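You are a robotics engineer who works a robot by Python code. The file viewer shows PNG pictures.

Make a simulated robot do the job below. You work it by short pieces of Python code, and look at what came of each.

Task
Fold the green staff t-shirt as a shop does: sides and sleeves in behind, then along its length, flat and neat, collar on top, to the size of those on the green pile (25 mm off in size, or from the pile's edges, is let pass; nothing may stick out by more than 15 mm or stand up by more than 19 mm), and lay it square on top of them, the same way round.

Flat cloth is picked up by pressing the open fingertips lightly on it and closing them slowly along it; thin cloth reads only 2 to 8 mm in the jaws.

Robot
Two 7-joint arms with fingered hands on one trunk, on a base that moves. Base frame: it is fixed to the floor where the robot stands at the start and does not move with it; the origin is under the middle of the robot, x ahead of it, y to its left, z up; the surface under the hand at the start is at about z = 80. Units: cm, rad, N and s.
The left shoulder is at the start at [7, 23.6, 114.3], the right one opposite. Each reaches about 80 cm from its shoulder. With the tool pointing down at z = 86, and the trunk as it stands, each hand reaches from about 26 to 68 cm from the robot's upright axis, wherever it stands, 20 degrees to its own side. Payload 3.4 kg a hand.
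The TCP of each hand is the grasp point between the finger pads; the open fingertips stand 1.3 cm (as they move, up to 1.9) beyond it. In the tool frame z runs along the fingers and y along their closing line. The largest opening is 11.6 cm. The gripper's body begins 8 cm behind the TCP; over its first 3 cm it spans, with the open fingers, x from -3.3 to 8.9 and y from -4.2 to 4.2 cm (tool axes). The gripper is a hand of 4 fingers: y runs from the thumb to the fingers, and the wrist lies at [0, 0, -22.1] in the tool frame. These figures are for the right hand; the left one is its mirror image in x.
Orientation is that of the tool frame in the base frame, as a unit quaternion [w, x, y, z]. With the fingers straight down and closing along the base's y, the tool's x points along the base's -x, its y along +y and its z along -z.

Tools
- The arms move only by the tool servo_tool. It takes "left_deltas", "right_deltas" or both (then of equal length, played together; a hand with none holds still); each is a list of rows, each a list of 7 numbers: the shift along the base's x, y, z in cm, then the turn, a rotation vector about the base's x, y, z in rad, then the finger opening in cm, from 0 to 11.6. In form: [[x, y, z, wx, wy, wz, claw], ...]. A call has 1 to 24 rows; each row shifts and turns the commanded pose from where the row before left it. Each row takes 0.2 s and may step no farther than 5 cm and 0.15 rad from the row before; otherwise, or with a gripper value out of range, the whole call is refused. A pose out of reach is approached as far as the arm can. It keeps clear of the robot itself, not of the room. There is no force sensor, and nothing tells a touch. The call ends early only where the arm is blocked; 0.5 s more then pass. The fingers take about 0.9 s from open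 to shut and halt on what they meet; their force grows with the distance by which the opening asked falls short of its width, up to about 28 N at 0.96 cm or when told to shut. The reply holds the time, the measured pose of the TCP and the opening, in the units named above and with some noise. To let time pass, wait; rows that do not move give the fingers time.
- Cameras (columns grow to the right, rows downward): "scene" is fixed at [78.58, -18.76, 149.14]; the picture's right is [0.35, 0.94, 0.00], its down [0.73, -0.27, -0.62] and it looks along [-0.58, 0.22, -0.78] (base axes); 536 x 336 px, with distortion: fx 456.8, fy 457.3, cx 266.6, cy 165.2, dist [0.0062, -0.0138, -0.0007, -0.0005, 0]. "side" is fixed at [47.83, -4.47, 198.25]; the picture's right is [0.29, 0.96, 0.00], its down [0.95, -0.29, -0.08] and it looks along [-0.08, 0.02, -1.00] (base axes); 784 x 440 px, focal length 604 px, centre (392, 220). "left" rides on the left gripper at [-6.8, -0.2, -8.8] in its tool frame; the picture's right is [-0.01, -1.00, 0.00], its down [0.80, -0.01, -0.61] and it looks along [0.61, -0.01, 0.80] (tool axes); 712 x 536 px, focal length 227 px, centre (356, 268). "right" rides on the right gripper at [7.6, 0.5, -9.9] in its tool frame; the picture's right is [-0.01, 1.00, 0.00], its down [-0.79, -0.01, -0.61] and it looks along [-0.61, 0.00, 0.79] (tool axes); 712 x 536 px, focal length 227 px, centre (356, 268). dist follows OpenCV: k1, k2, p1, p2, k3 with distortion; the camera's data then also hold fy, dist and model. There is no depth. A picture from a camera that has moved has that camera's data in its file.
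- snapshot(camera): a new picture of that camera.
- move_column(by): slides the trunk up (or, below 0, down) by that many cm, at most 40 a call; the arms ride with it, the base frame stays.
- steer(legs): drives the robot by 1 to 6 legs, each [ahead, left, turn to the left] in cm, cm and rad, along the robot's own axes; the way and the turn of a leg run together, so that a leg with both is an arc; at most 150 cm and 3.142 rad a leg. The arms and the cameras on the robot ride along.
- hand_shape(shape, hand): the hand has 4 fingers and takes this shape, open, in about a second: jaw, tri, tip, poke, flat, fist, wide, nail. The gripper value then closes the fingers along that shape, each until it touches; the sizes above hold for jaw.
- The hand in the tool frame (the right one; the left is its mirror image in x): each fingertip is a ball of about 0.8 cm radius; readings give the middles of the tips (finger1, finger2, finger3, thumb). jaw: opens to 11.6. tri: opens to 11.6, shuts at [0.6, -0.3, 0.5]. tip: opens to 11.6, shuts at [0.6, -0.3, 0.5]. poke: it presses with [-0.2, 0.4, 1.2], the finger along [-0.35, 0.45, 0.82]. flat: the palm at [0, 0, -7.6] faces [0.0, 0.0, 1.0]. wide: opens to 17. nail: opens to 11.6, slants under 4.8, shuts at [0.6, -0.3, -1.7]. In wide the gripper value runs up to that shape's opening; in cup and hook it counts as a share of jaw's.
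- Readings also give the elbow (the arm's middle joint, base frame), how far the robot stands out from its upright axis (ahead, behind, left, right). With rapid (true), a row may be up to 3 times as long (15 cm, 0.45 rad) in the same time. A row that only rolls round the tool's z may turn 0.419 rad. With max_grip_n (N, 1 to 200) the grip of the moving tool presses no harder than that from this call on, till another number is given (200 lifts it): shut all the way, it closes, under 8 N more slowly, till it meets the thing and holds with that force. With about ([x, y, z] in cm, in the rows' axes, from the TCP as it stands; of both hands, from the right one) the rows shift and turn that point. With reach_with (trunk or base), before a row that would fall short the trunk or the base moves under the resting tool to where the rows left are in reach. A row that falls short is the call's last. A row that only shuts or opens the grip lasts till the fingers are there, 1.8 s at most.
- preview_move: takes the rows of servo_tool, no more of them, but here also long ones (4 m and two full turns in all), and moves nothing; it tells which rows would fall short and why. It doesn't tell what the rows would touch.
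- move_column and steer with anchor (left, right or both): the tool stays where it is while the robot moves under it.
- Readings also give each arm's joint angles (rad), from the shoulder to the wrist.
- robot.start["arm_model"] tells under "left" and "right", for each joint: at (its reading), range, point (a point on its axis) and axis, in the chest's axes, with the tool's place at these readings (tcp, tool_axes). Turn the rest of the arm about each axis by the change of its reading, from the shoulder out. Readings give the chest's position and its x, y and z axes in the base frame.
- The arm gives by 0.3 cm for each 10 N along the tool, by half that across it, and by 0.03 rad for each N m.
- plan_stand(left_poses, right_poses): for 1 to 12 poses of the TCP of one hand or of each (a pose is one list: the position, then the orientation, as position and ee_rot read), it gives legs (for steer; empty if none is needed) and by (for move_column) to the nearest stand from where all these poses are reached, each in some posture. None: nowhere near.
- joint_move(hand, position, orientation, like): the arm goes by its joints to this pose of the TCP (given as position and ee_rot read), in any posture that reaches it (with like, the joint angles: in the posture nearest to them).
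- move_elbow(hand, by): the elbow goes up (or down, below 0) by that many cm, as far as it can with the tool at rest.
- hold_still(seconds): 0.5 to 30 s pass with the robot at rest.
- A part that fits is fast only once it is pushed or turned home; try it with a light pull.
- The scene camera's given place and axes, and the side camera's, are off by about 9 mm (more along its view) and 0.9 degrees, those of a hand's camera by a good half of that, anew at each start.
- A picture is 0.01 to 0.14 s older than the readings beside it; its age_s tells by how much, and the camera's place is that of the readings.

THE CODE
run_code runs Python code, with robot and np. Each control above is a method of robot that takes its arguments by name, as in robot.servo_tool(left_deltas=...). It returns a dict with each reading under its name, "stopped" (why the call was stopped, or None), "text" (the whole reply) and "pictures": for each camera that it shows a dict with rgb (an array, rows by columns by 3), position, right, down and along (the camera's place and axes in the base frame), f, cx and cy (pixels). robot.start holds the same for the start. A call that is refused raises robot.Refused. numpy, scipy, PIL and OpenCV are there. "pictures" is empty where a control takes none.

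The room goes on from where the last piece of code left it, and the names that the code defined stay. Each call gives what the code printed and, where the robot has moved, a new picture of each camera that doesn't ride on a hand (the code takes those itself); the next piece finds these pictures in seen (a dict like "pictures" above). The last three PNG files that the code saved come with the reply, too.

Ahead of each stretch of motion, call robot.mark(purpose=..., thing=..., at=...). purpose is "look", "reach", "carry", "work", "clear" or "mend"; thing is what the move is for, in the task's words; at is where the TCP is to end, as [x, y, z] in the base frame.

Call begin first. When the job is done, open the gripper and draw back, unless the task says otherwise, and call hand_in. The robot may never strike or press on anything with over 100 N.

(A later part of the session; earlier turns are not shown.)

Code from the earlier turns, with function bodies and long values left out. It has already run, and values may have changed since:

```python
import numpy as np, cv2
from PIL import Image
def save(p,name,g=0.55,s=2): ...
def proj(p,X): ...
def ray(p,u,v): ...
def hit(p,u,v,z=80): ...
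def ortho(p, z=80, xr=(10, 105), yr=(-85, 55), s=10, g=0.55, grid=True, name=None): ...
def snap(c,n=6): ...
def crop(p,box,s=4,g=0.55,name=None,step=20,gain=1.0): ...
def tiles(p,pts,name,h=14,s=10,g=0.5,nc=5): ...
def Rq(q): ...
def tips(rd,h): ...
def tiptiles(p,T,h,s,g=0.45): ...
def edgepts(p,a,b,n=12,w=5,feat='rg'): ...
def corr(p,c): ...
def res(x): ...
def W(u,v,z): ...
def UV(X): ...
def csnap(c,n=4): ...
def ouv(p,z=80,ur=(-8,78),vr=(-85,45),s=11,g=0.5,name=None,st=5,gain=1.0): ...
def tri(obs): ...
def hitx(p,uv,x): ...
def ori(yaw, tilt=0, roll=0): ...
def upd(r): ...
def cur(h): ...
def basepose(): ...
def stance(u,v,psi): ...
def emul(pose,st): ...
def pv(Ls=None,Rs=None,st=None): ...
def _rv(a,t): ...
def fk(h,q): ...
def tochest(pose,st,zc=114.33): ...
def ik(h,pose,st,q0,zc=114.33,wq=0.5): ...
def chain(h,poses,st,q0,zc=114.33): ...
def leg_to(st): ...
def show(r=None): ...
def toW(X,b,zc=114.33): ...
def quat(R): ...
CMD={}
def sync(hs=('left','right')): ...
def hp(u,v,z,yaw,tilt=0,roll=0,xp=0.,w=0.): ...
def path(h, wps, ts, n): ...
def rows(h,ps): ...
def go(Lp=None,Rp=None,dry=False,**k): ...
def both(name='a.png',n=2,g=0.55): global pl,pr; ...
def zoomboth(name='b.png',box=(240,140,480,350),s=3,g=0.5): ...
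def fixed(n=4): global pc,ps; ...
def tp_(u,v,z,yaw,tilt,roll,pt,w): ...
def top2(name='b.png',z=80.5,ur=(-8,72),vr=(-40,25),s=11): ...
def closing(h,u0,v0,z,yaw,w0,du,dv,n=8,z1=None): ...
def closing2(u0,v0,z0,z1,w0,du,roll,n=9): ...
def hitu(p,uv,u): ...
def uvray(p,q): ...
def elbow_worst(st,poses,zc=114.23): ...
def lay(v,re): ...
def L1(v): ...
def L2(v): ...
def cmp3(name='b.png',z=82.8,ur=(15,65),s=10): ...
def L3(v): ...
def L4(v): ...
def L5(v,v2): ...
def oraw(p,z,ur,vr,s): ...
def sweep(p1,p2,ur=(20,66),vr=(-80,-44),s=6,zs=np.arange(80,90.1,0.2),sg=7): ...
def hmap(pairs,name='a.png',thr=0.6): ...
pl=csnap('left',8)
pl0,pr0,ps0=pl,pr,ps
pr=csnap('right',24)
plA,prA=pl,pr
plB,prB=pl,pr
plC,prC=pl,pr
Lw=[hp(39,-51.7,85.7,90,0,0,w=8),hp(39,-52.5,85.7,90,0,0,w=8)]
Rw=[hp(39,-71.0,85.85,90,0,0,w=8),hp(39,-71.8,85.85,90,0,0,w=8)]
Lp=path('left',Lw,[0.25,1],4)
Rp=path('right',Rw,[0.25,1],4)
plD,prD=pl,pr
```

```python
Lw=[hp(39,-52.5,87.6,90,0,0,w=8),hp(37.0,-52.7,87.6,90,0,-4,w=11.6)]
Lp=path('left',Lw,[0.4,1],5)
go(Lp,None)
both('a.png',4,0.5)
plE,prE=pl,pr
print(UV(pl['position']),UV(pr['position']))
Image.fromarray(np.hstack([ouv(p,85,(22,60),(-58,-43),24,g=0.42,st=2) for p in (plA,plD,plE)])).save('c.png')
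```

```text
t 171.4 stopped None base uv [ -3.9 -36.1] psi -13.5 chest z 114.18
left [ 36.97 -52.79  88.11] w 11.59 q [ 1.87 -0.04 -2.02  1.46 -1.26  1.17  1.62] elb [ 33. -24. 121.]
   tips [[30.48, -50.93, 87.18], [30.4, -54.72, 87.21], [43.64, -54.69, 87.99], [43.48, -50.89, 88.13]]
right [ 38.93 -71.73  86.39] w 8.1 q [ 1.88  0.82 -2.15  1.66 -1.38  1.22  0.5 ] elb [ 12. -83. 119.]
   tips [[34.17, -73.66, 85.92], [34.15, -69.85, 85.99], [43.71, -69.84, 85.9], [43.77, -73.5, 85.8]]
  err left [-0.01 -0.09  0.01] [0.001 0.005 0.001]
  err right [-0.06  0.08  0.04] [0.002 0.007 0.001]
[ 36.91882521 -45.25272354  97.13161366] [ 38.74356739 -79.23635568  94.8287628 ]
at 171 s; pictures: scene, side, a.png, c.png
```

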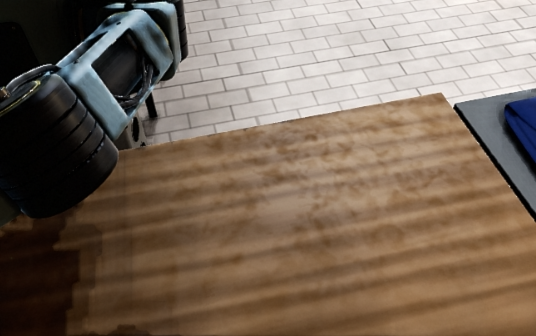

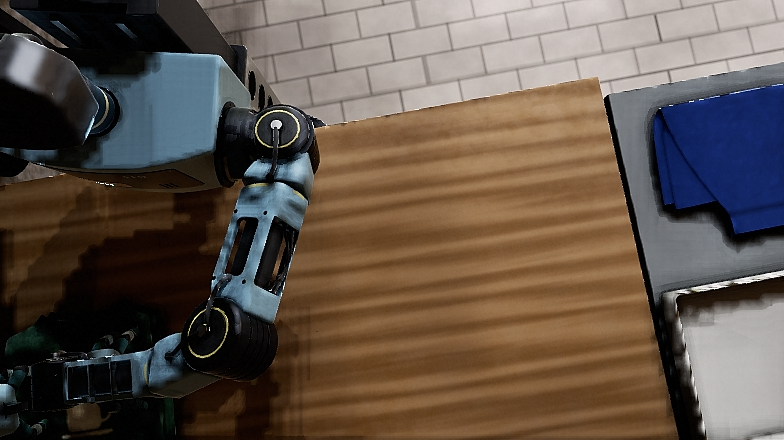

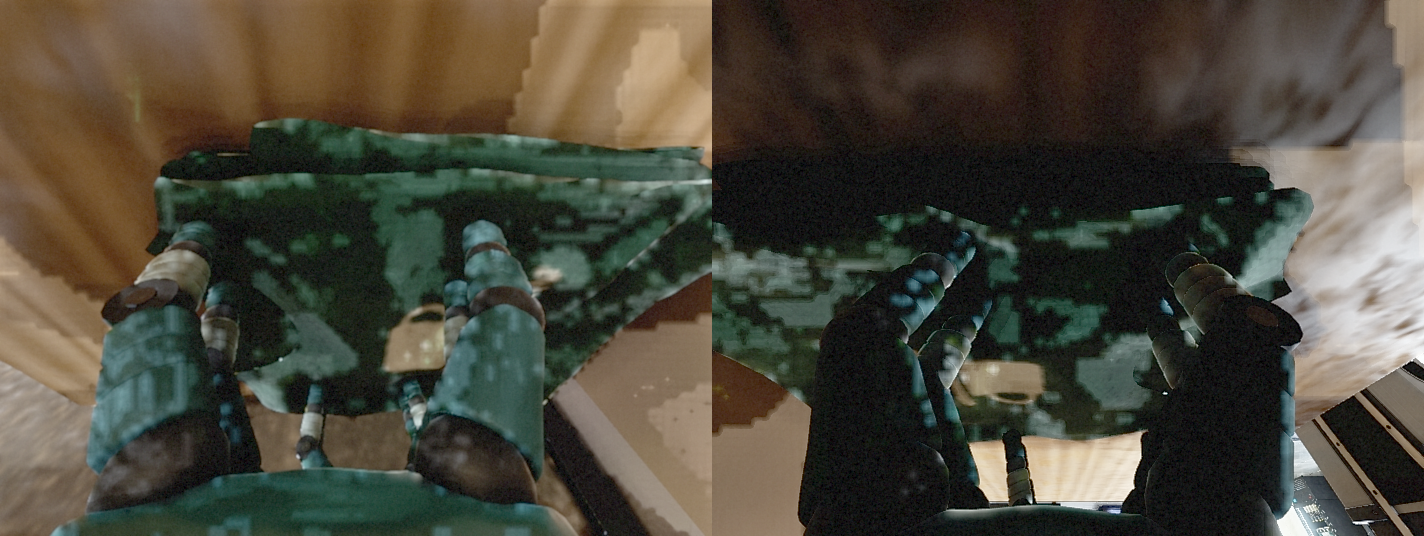

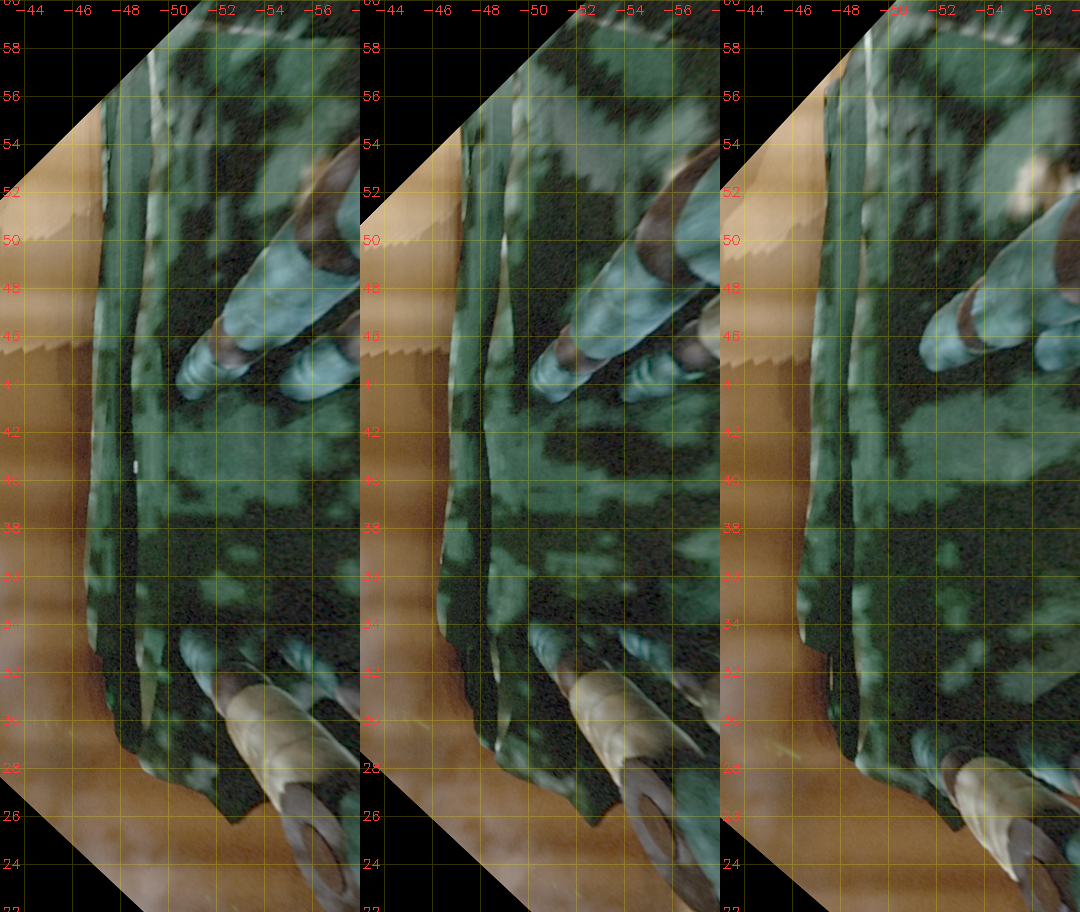

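```python
Lw=[hp(37.0,-52.7,85.2,90,0,-6,w=11.6),hp(37.0,-51.4,85.2,90,0,-6,w=11.6)]
Rw=[hp(39,-71.8,86.0,90,0,0,w=8),hp(39,-71.0,86.0,90,0,0,w=8)]
Lp=path('left',Lw,[0.45,1],9); Rp=path('right',Rw,[0.45,1],9)
go(Lp,Rp)
both('a.png',4,0.5)
plF,prF=pl,pr
print(UV(pl['position']),UV(pr['position']))
Image.fromarray(np.hstack([ouv(p,84.7,(22,60),(-56,-43),24,g=0.42,st=2) for p in (plE,plF)]+[ouv(p,84.5,(22,60),(-80,-67),24,g=0.5,st=2,gain=3) for p in (prE,prF)])).save('c.png')
```

```text
t 173.7 stopped None base uv [ -3.9 -36.1] psi -13.5 chest z 114.18
left [ 36.95 -51.77  85.98] w 11.59 q [ 1.86 -0.02 -2.06  1.52 -1.32  1.12  1.67] elb [ 33. -24. 121.]
   tips [[30.36, -49.95, 84.97], [30.28, -53.71, 84.87], [43.64, -53.61, 86.03], [43.44, -49.81, 86.15]]
right [ 38.89 -71.02  86.49] w 8.07 q [ 1.88  0.81 -2.15  1.67 -1.38  1.22  0.53] elb [ 13. -83. 119.]
   tips [[34.13, -72.95, 86.03], [34.11, -69.14, 86.09], [43.67, -69.13, 85.99], [43.73, -72.79, 85.9]]
  err left [-0.04 -0.37  0.28] [-0.001  0.015  0.009]
  err right [-0.11 -0.01 -0.01] [0.    0.008 0.001]
[ 36.60429238 -44.16225343  94.99971562] [ 38.68883784 -78.4979254   94.93833784]
at 174 s; pictures: scene, side, a.png, c.png
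```

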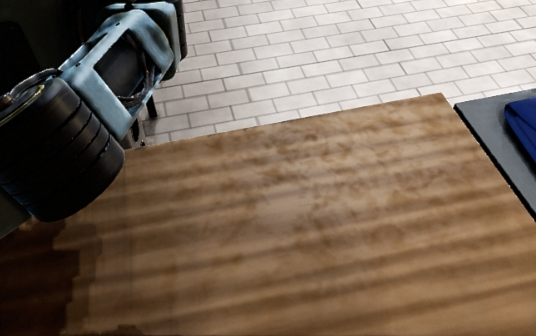

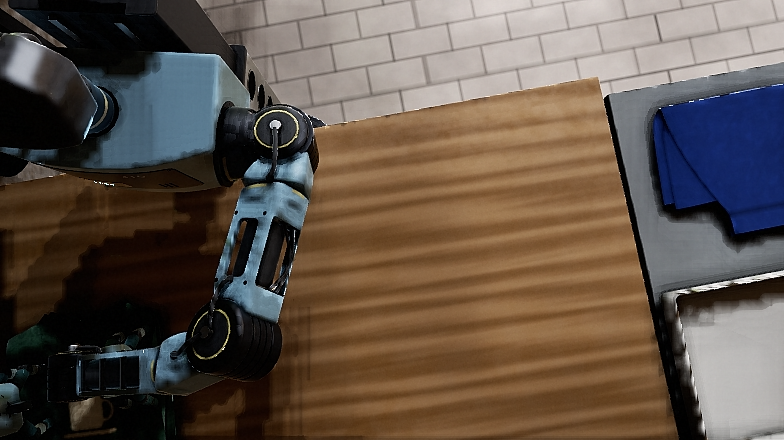

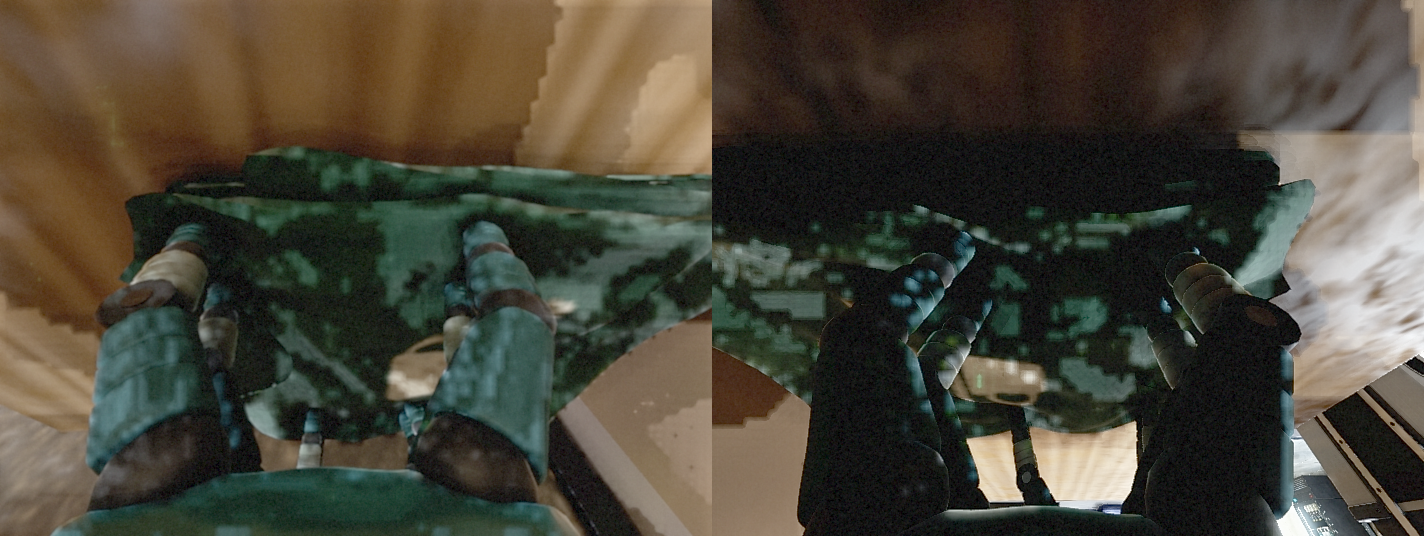

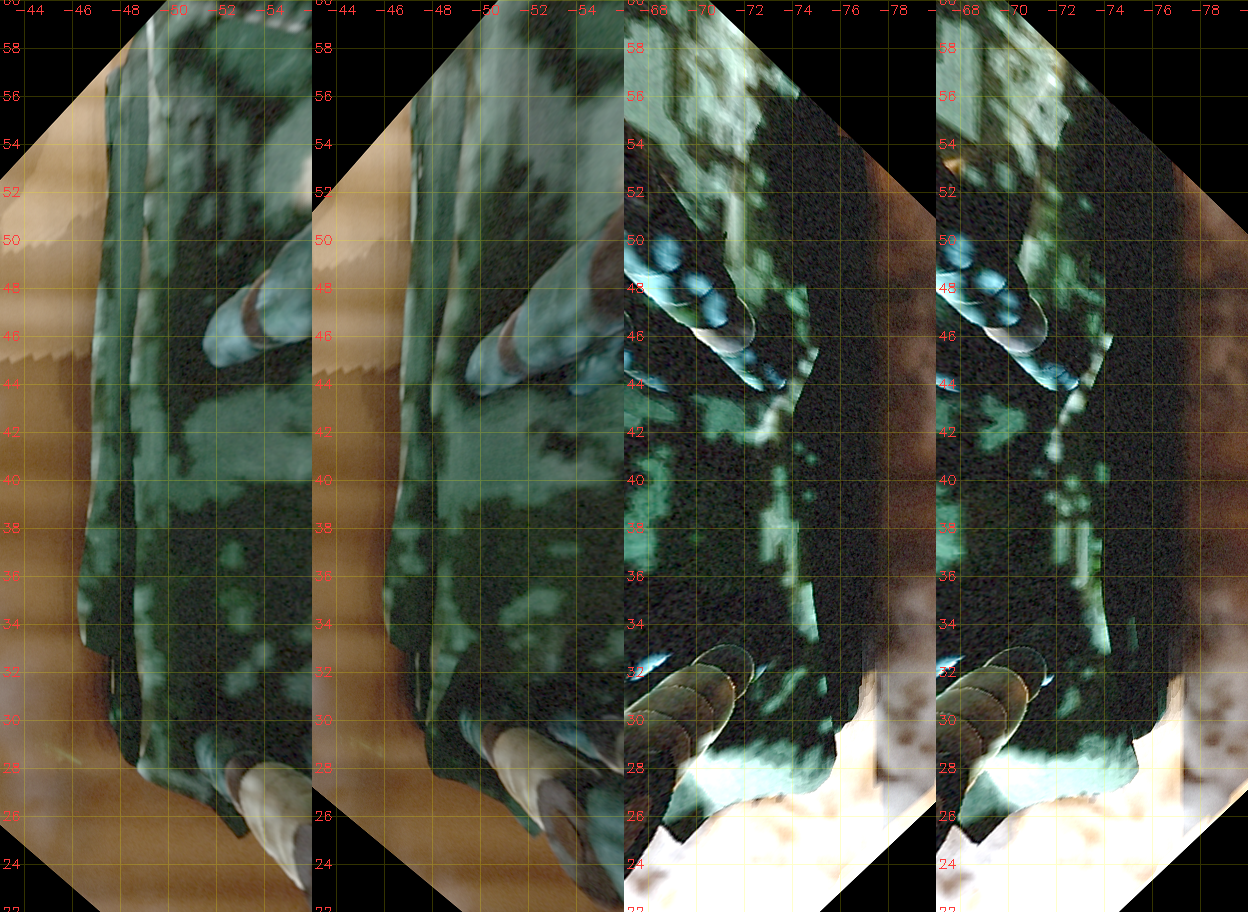

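```python
ims=[]
for (a,b) in ((plA,prA),(plF,prF)):
    ims.append(np.hstack([ouv(p,86.3,(34,54),(-72,-52),18,g=0.45,st=2) for p in (a,b)]))
Image.fromarray(np.hstack(ims)).save('a.png')
ims=[np.hstack([ouv(p,86.3,(34,54),(-72,-52),18,g=0.45,st=2) for p in (pl0,pr0)])]
Image.fromarray(np.hstack(ims)).save('b.png')
```

```text
at 174 s; pictures: a.png, b.png
```

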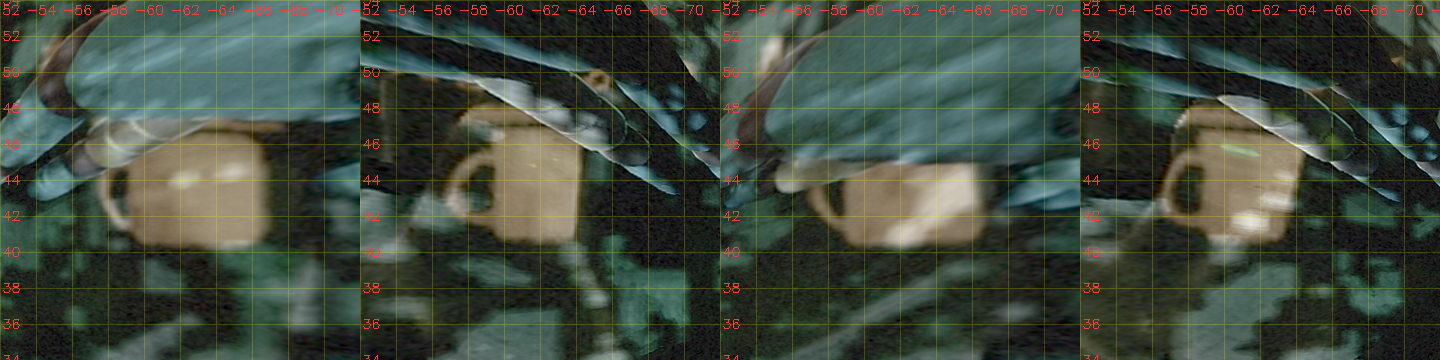

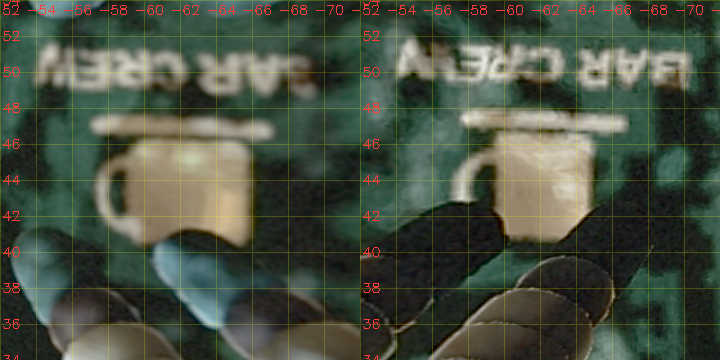

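```python
Lw=[hp(37.0,-50.3,85.45,90,0,-5,w=11.6)]
Lp=path('left',Lw,[1],6)
go(Lp,None)
both('a.png',4,0.5)
plG,prG=pl,pr
print(UV(pl['position']),UV(pr['position']))
Image.fromarray(np.hstack([ouv(p,84.7,(22,60),(-56,-43),24,g=0.42,st=2) for p in (plF,plG)]+[ouv(p,84.5,(22,60),(-80,-67),24,g=0.5,st=2,gain=3) for p in (prF,prG)])).save('c.png')
Image.fromarray(np.hstack([ouv(p,86.3,(34,54),(-72,-52),18,g=0.45,st=2) for p in (plF,prF,plG,prG)])).save('b.png')
```

```text
t 176.0 stopped None base uv [ -3.9 -36.1] psi -13.5 chest z 114.18
left [ 36.92 -50.59  86.05] w 11.56 q [ 1.87  0.02 -2.07  1.57 -1.32  1.1   1.67] elb [ 34. -22. 121.]
   tips [[30.51, -48.7, 85.0], [30.54, -52.55, 85.06], [43.61, -52.46, 86.04], [43.7, -48.6, 86.01]]
right [ 38.9  -70.98  86.51] w 8.05 q [ 1.88  0.81 -2.15  1.67 -1.38  1.22  0.53] elb [ 13. -83. 119.]
   tips [[34.13, -72.91, 86.05], [34.11, -69.1, 86.11], [43.67, -69.09, 86.01], [43.73, -72.75, 85.92]]
  err left [-0.06 -0.29  0.1 ] [-0.006  0.008  0.005]
  err right [-0.1   0.03  0.01] [0.    0.008 0.001]
[ 36.73294736 -43.00459617  94.98628288] [ 38.70754136 -78.48581997  94.94829846]
at 176 s; pictures: scene, side, a.png, c.png, b.png
```

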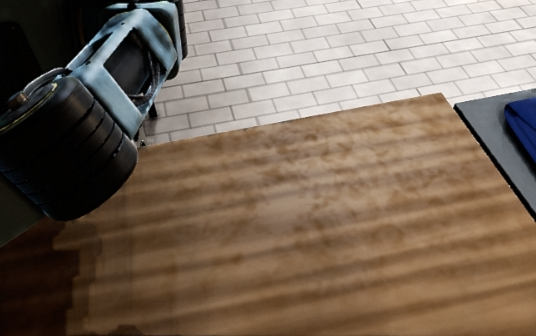

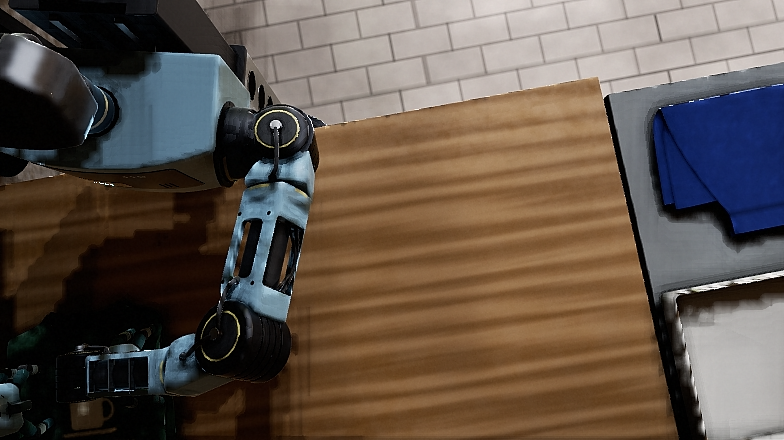

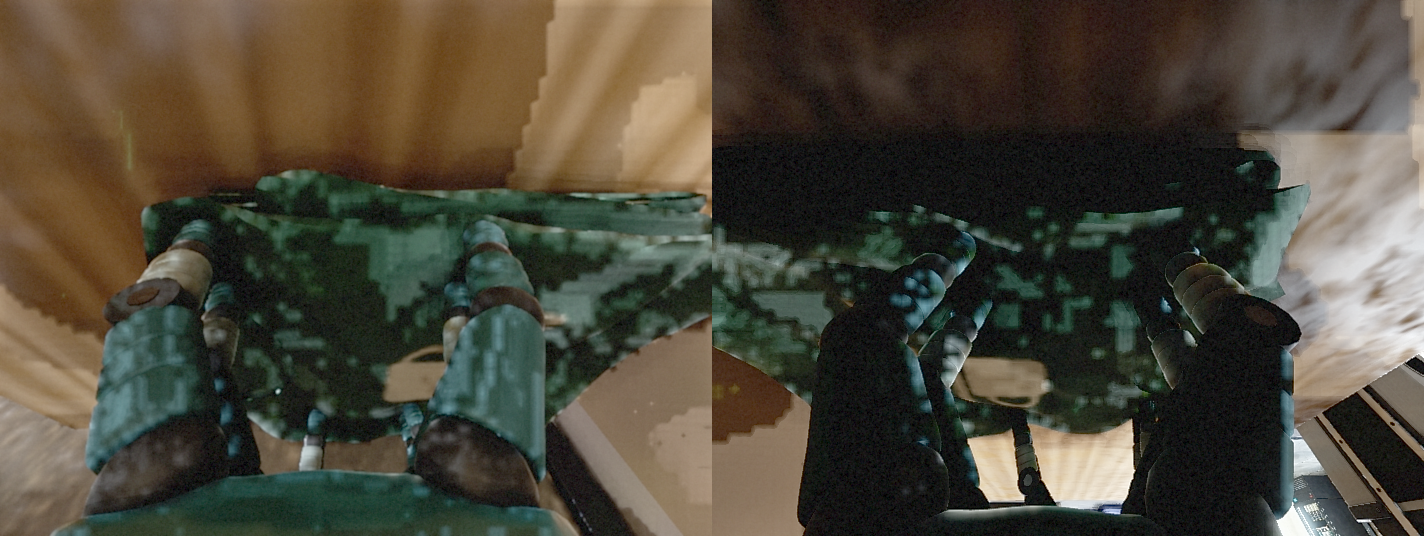

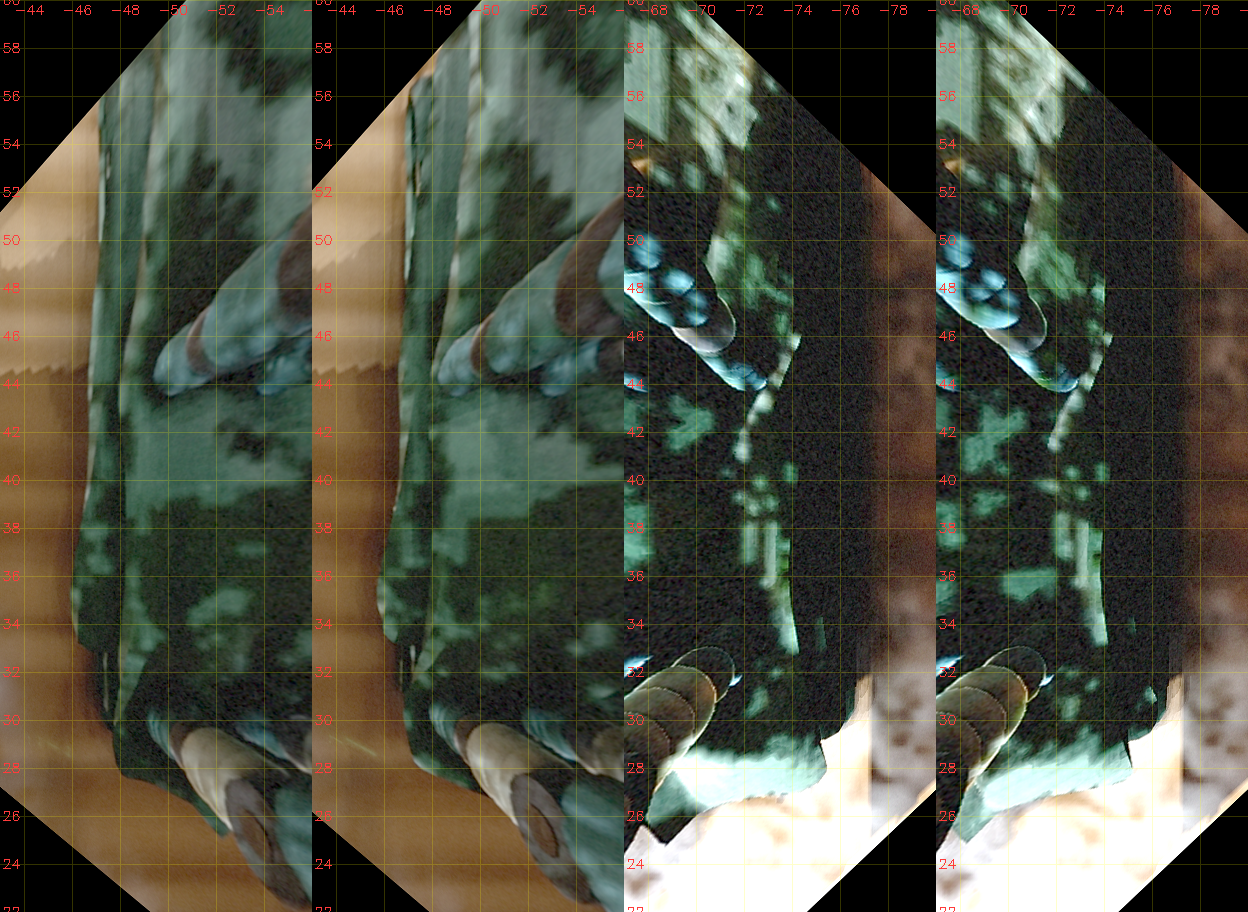

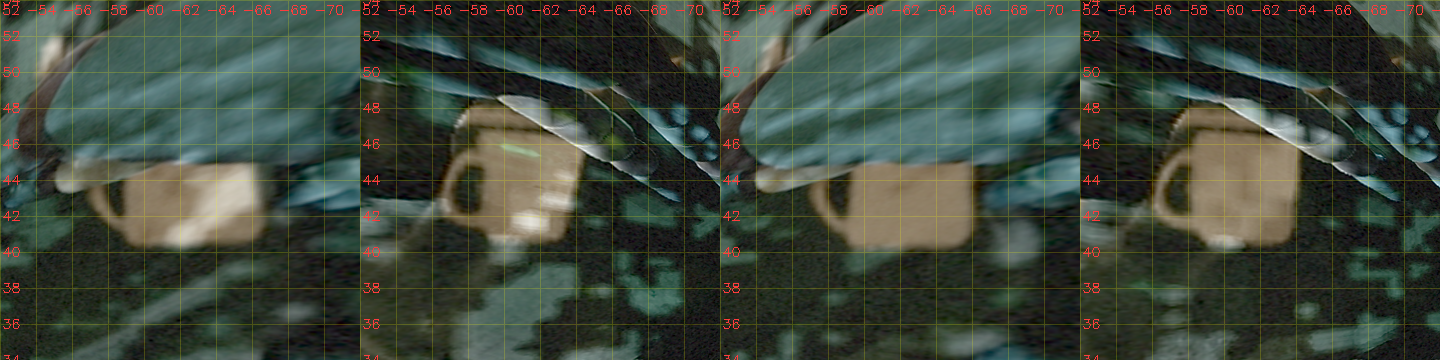

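```python
prG=csnap('right',40)
def dark(p,z,ur,vr,s,name=None,sg=1.5,lo=2,hi=60):
    us=ur[1]-np.arange(int((ur[1]-ur[0])*s))/s; vs=vr[1]-np.arange(int((vr[1]-vr[0])*s))/s
    Vv,Uu=np.meshgrid(vs,us); uv=proj(p,W(Uu,Vv,z)).astype(np.float32)
    im=cv2.GaussianBlur(p['rgb'].astype(np.float32),(0,0),sg)
    o=cv2.remap(im,uv[...,0],uv[...,1],cv2.INTER_CUBIC)
    m=o.mean(2); a=np.percentile(m[m>0],lo); b=np.percentile(m[m>0],hi); print('range',a,b)
    o=(np.clip((o-a)/(b-a),0,1)**0.7*255).astype(np.uint8)
    for a in range(int(ur[0]),int(ur[1])+1,2): cv2.putText(o,str(a),(2,int(round((ur[1]-a)*s))+4),0,0.45,(255,60,60),1)
    for a in range(int(vr[0]),int(vr[1])+1,1):
        c=int(round((vr[1]-a)*s)); cv2.line(o,(c,16),(c,30),(255,255,0),1); cv2.line(o,(c,o.shape[0]-14),(c,o.shape[0]),(255,255,0),1)
        if a%2==0: cv2.putText(o,str(a),(c-16,14),0,0.45,(255,60,60),1)
    if name: Image.fromarray(o).save(name)
    return o
dark(prG,84.2,(26,56),(-80,-70),32,'a.png',sg=1.2,hi=55);
```

```text
range 1.3364705 3.7116187
at 176 s; pictures: a.png
```

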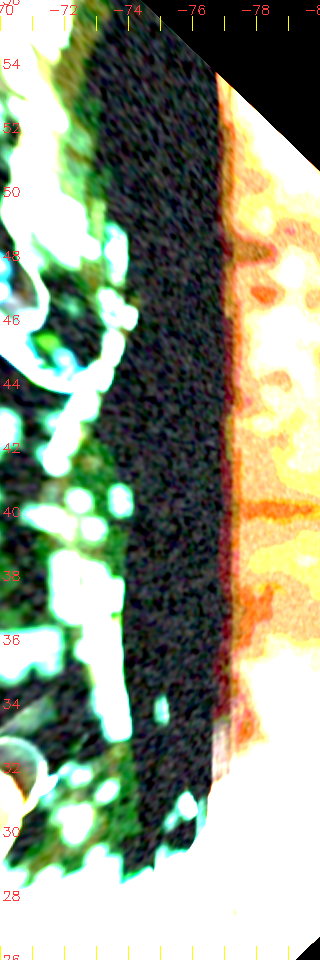

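```python
robot.mark(purpose='work',thing='green staff t-shirt (tuck in the hem corner)',at=[float(a) for a in hp(35.6,-45.0,84.3,90)[0]])
Lw=[CMD['left'],hp(37.0,-50.0,87.8,90,0,-4,w=11.6),hp(36.2,-44.0,87.6,90,0,-1,w=5),hp(35.6,-42.4,84.6,90,0,0,w=2.2)]
Rw=[hp(39,-71.0,88.5,90,0,0,w=8),hp(41,-71.5,94,90,0,-3,w=8),hp(42,-71.9,97,90,0,-5,w=8)]
Lp=path('left',Lw,[2/13,5/13,9/13,1],13); Rp=path('right',Rw,[3/13,8/13,1],13)
go(Lp,Rp,dry=True); print([float(a[1]) for a in elbow_worst(basepose(),{'right':Rp})[0]])
go(Lp,Rp)
both('a.png',6,0.5)
plH,prH=pl,pr
print(UV(pl['position']),UV(pr['position']))
Image.fromarray(np.hstack([ouv(plH,84.7,(22,60),(-56,-43),24,g=0.42,st=2),ouv(prH,84.7,(22,60),(-56,-43),24,g=0.42,st=2),ouv(prH,84.7,(22,60),(-80,-67),24,g=0.5,st=2,gain=3)])).save('c.png')
```

```text
left max step 1.98 0.013
right max step 1.33 0.010
every row is in reach
[-84.0, -84.1, -84.1, -84.2, -84.1, -84.0, -83.9, -83.8, -83.8, -83.7, -83.7, -83.7, -83.7]
t 179.3 stopped None base uv [ -3.9 -36.1] psi -13.5 chest z 114.25
left [ 35.64 -42.52  85.12] w 1.93 q [ 1.91  0.28 -2.13  1.85 -1.35  1.05  1.66] elb [ 35. -16. 122.]
   tips [[34.57, -40.63, 84.93], [34.58, -44.49, 84.93], [36.7, -44.46, 84.94], [37.04, -40.63, 84.78]]
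right [ 41.92 -71.91  97.54] w 8.05 q [ 2.06  0.81 -2.06  1.61 -1.29  1.37  0.46] elb [ 11. -83. 123.]
   tips [[37.22, -73.84, 96.67], [37.19, -70.03, 96.7], [46.72, -70.02, 97.46], [46.79, -73.68, 97.39]]
  err left [ 0.02 -0.12  0.02] [0.    0.003 0.006]
  err right [-0.04 -0.01  0.04] [-0.005  0.007  0.   ]
[ 36.22843602 -35.0661893   93.83239165] [ 40.9824522  -79.33175458 105.81608351]
at 179 s; pictures: scene, side, a.png, c.png
```

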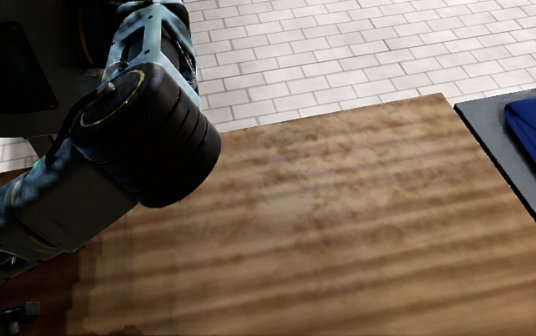

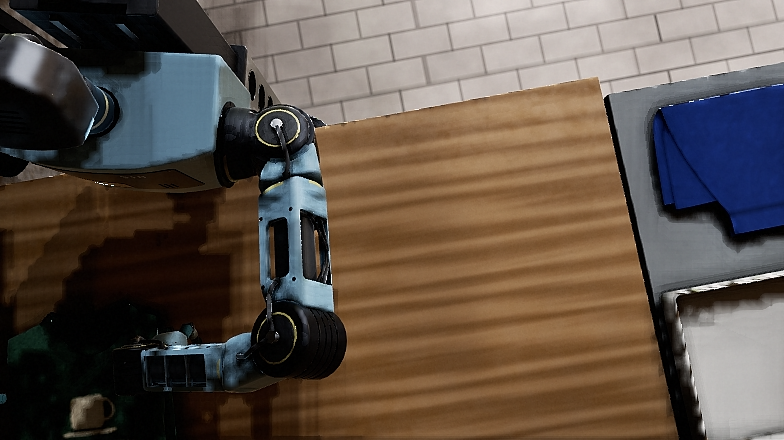

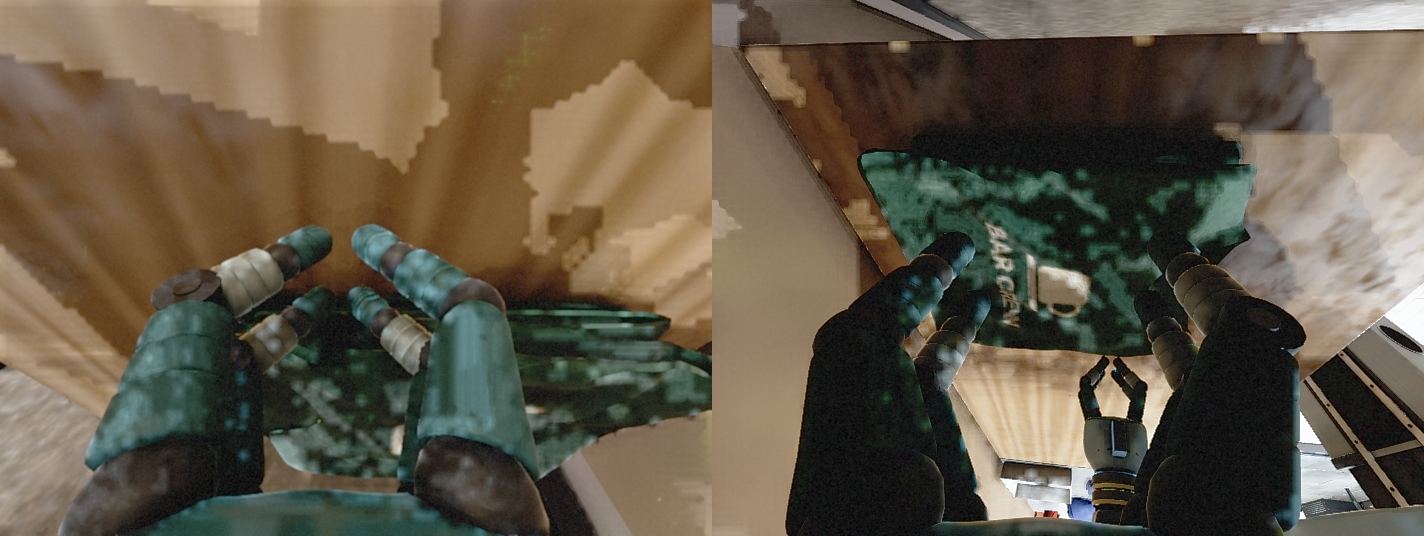

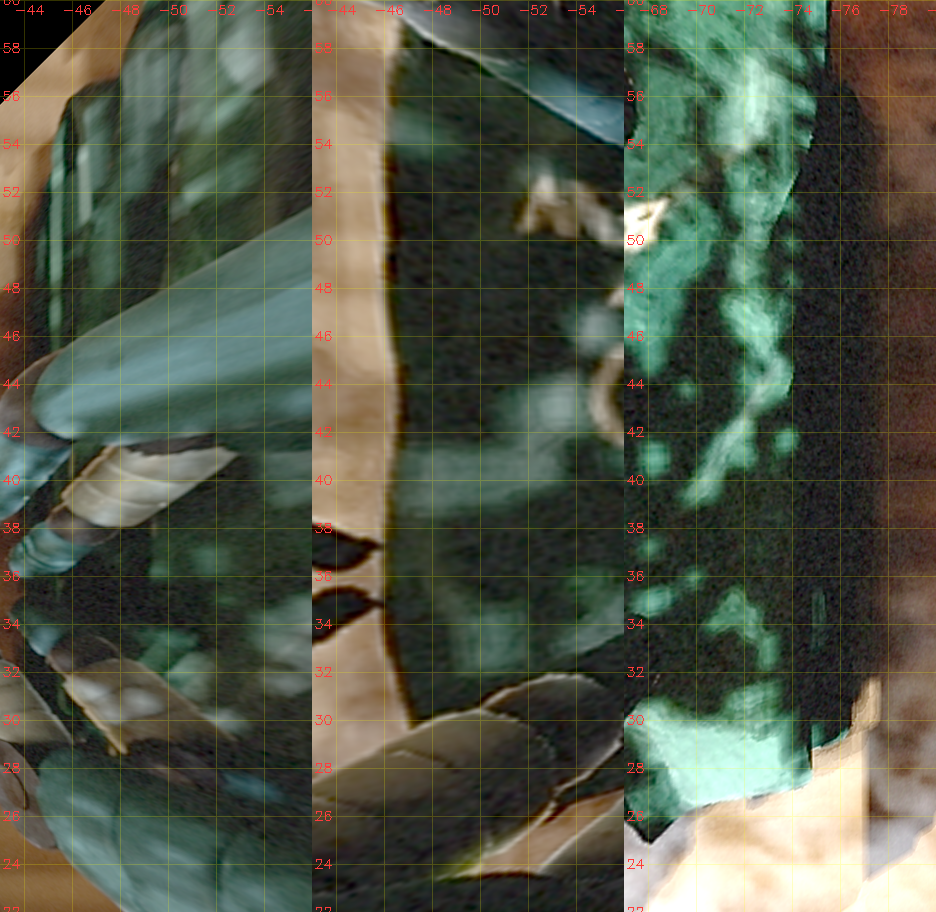

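```python
pl=csnap('left',12); plH=pl
crop(pl,(230,250,470,400),6,0.42,'a.png')
crop(pl,(490,280,712,460),6,0.45,'b.png')
for z in (80,81.5,83.3,84,85,86): print(z,[proj(pl,W(np.array([u]),np.array([v]),z))[0].round(0).tolist() for u,v in ((35.5,-46),(35.5,-47.7),(52,-47.3),(52,-47.7),(52,-48.5))])
ps=csnap('side',12)
ouv(ps,85,(22,52),(-80,-42),26,g=0.36,st=2,name='c.png');
```

```text
80 [[344.0, 270.0], [344.0, 287.0], [545.0, 285.0], [543.0, 289.0], [538.0, 296.0]]
81.5 [[343.0, 283.0], [343.0, 300.0], [558.0, 298.0], [555.0, 302.0], [550.0, 309.0]]
83.3 [[342.0, 301.0], [342.0, 318.0], [576.0, 316.0], [573.0, 320.0], [566.0, 327.0]]
84 [[341.0, 309.0], [342.0, 326.0], [584.0, 324.0], [581.0, 328.0], [574.0, 335.0]]
85 [[341.0, 322.0], [341.0, 339.0], [597.0, 337.0], [593.0, 341.0], [585.0, 348.0]]
86 [[340.0, 336.0], [340.0, 353.0], [610.0, 351.0], [606.0, 355.0], [597.0, 362.0]]
at 179 s; pictures: a.png, b.png, c.png
```

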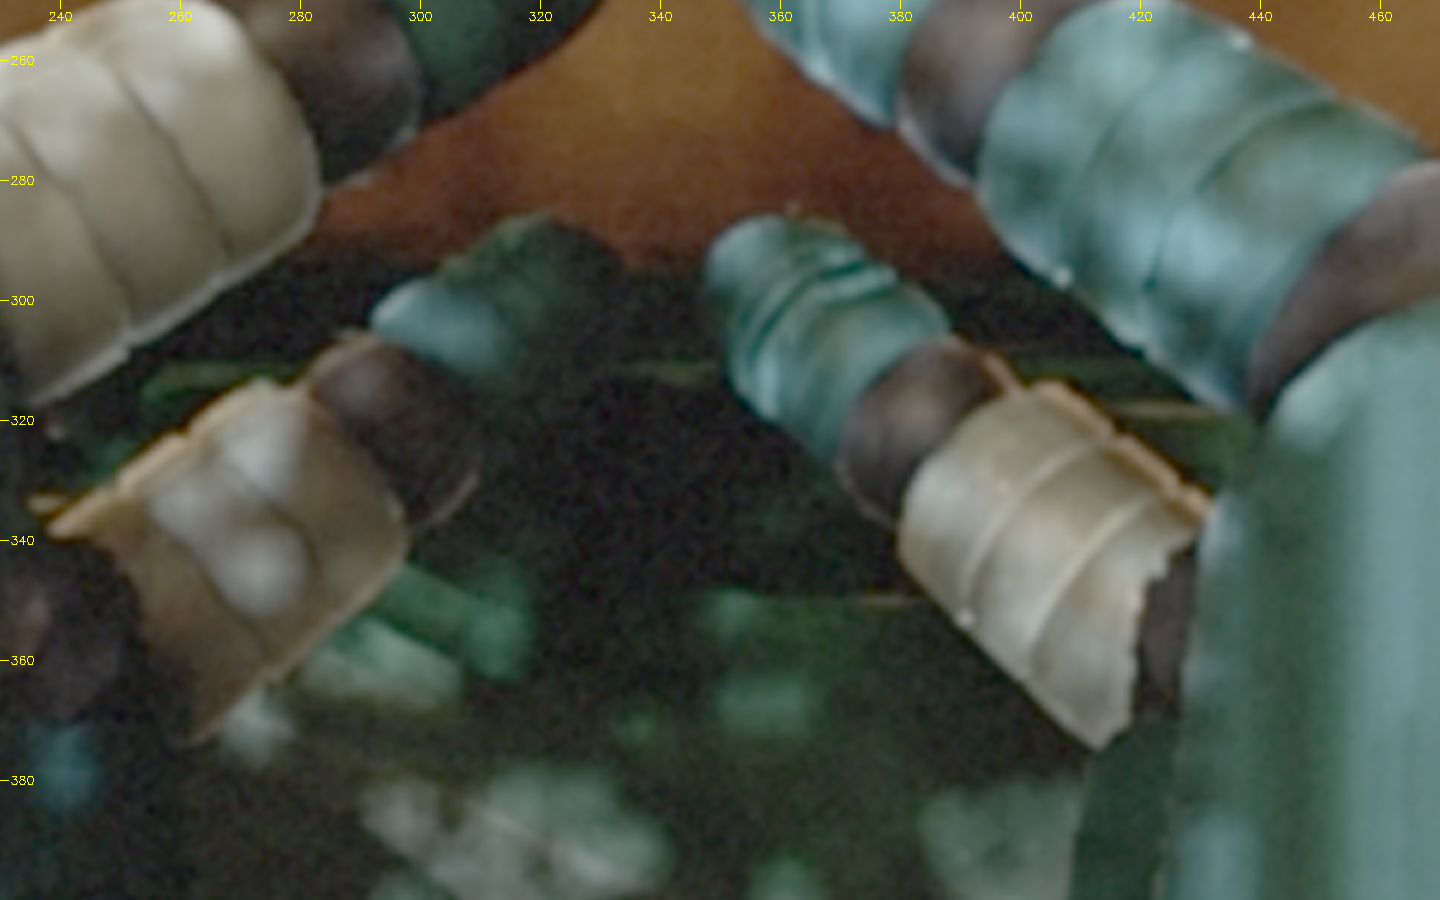

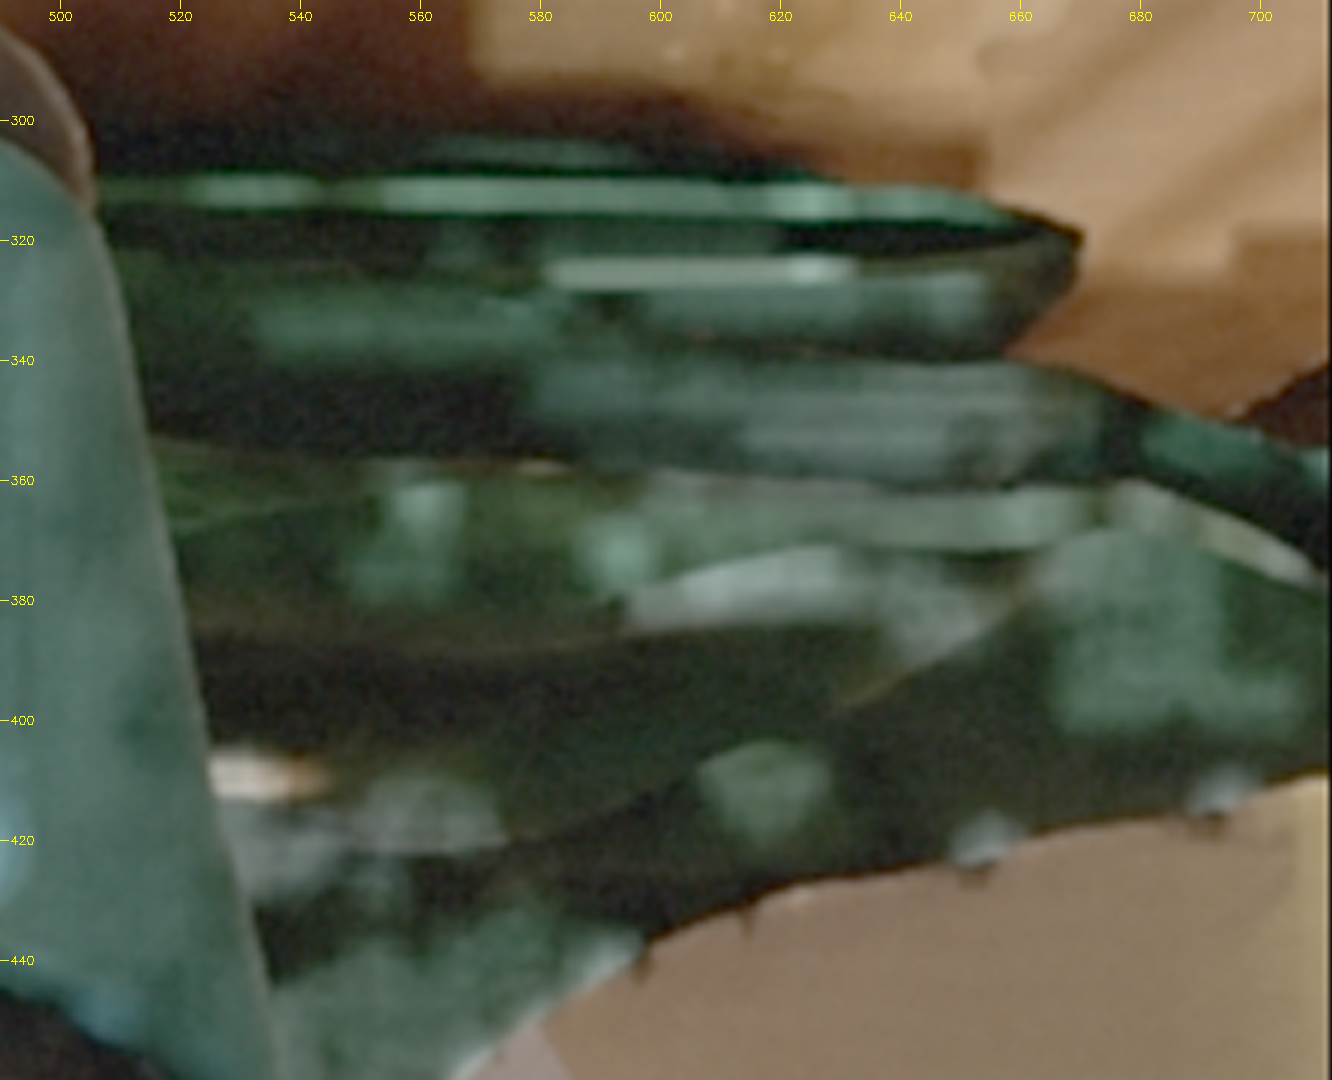

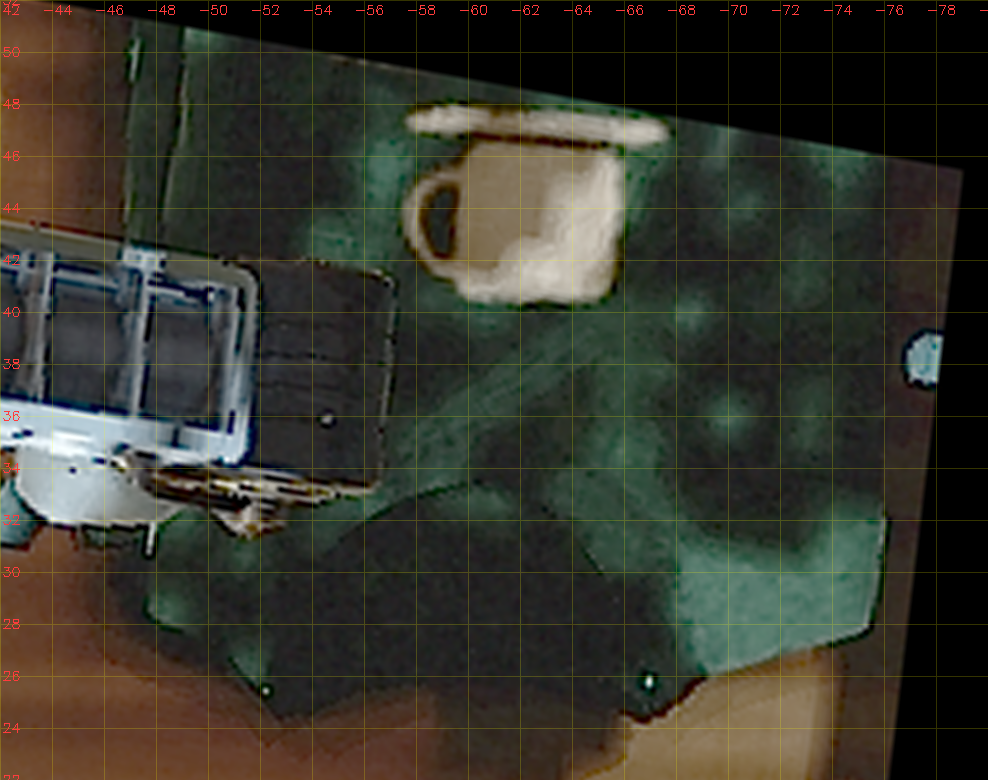

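```python
Lw=[hp(35.6,-43.2,84.5,90,0,0,w=2.2),hp(35.6,-45.35,84.5,90,0,0,w=2.2)]
Lp=path('left',Lw,[0.25,1],7)
go(Lp,None)
both('a.png',8,0.5)
plI,prI=pl,pr
print(UV(pl['position']),UV(pr['position']))
crop(pl,(200,230,520,400),4.5,0.42,'b.png')
ps=csnap('side',8)
Image.fromarray(np.hstack([ouv(plI,84.7,(22,60),(-56,-43),24,g=0.42,st=2),ouv(prI,84.7,(22,60),(-56,-43),24,g=0.42,st=2),ouv(ps,84.7,(22,60),(-56,-43),24,g=0.38,st=2)])).save('c.png')
```

```text
t 181.2 stopped None base uv [ -3.9 -36.1] psi -13.5 chest z 114.25
left [ 35.55 -45.44  84.97] w 2.22 q [ 1.88  0.18 -2.1   1.75 -1.32  1.07  1.66] elb [ 35. -18. 121.]
   tips [[33.62, -43.61, 84.6], [33.61, -47.33, 84.66], [37.47, -47.32, 84.58], [37.45, -43.53, 84.54]]
right [ 41.91 -71.92  97.53] w 8.05 q [ 2.06  0.81 -2.06  1.61 -1.29  1.37  0.46] elb [ 11. -83. 123.]
   tips [[37.21, -73.85, 96.66], [37.18, -70.04, 96.69], [46.71, -70.03, 97.45], [46.78, -73.69, 97.38]]
  err left [-0.06 -0.08 -0.03] [0.002 0.004 0.006]
  err right [-0.05 -0.02  0.03] [-0.005  0.007  0.   ]
[ 36.12604367 -37.95560021  93.79220122] [ 40.97363984 -79.34298039 105.80606009]
at 181 s; pictures: scene, side, a.png, b.png, c.png
```

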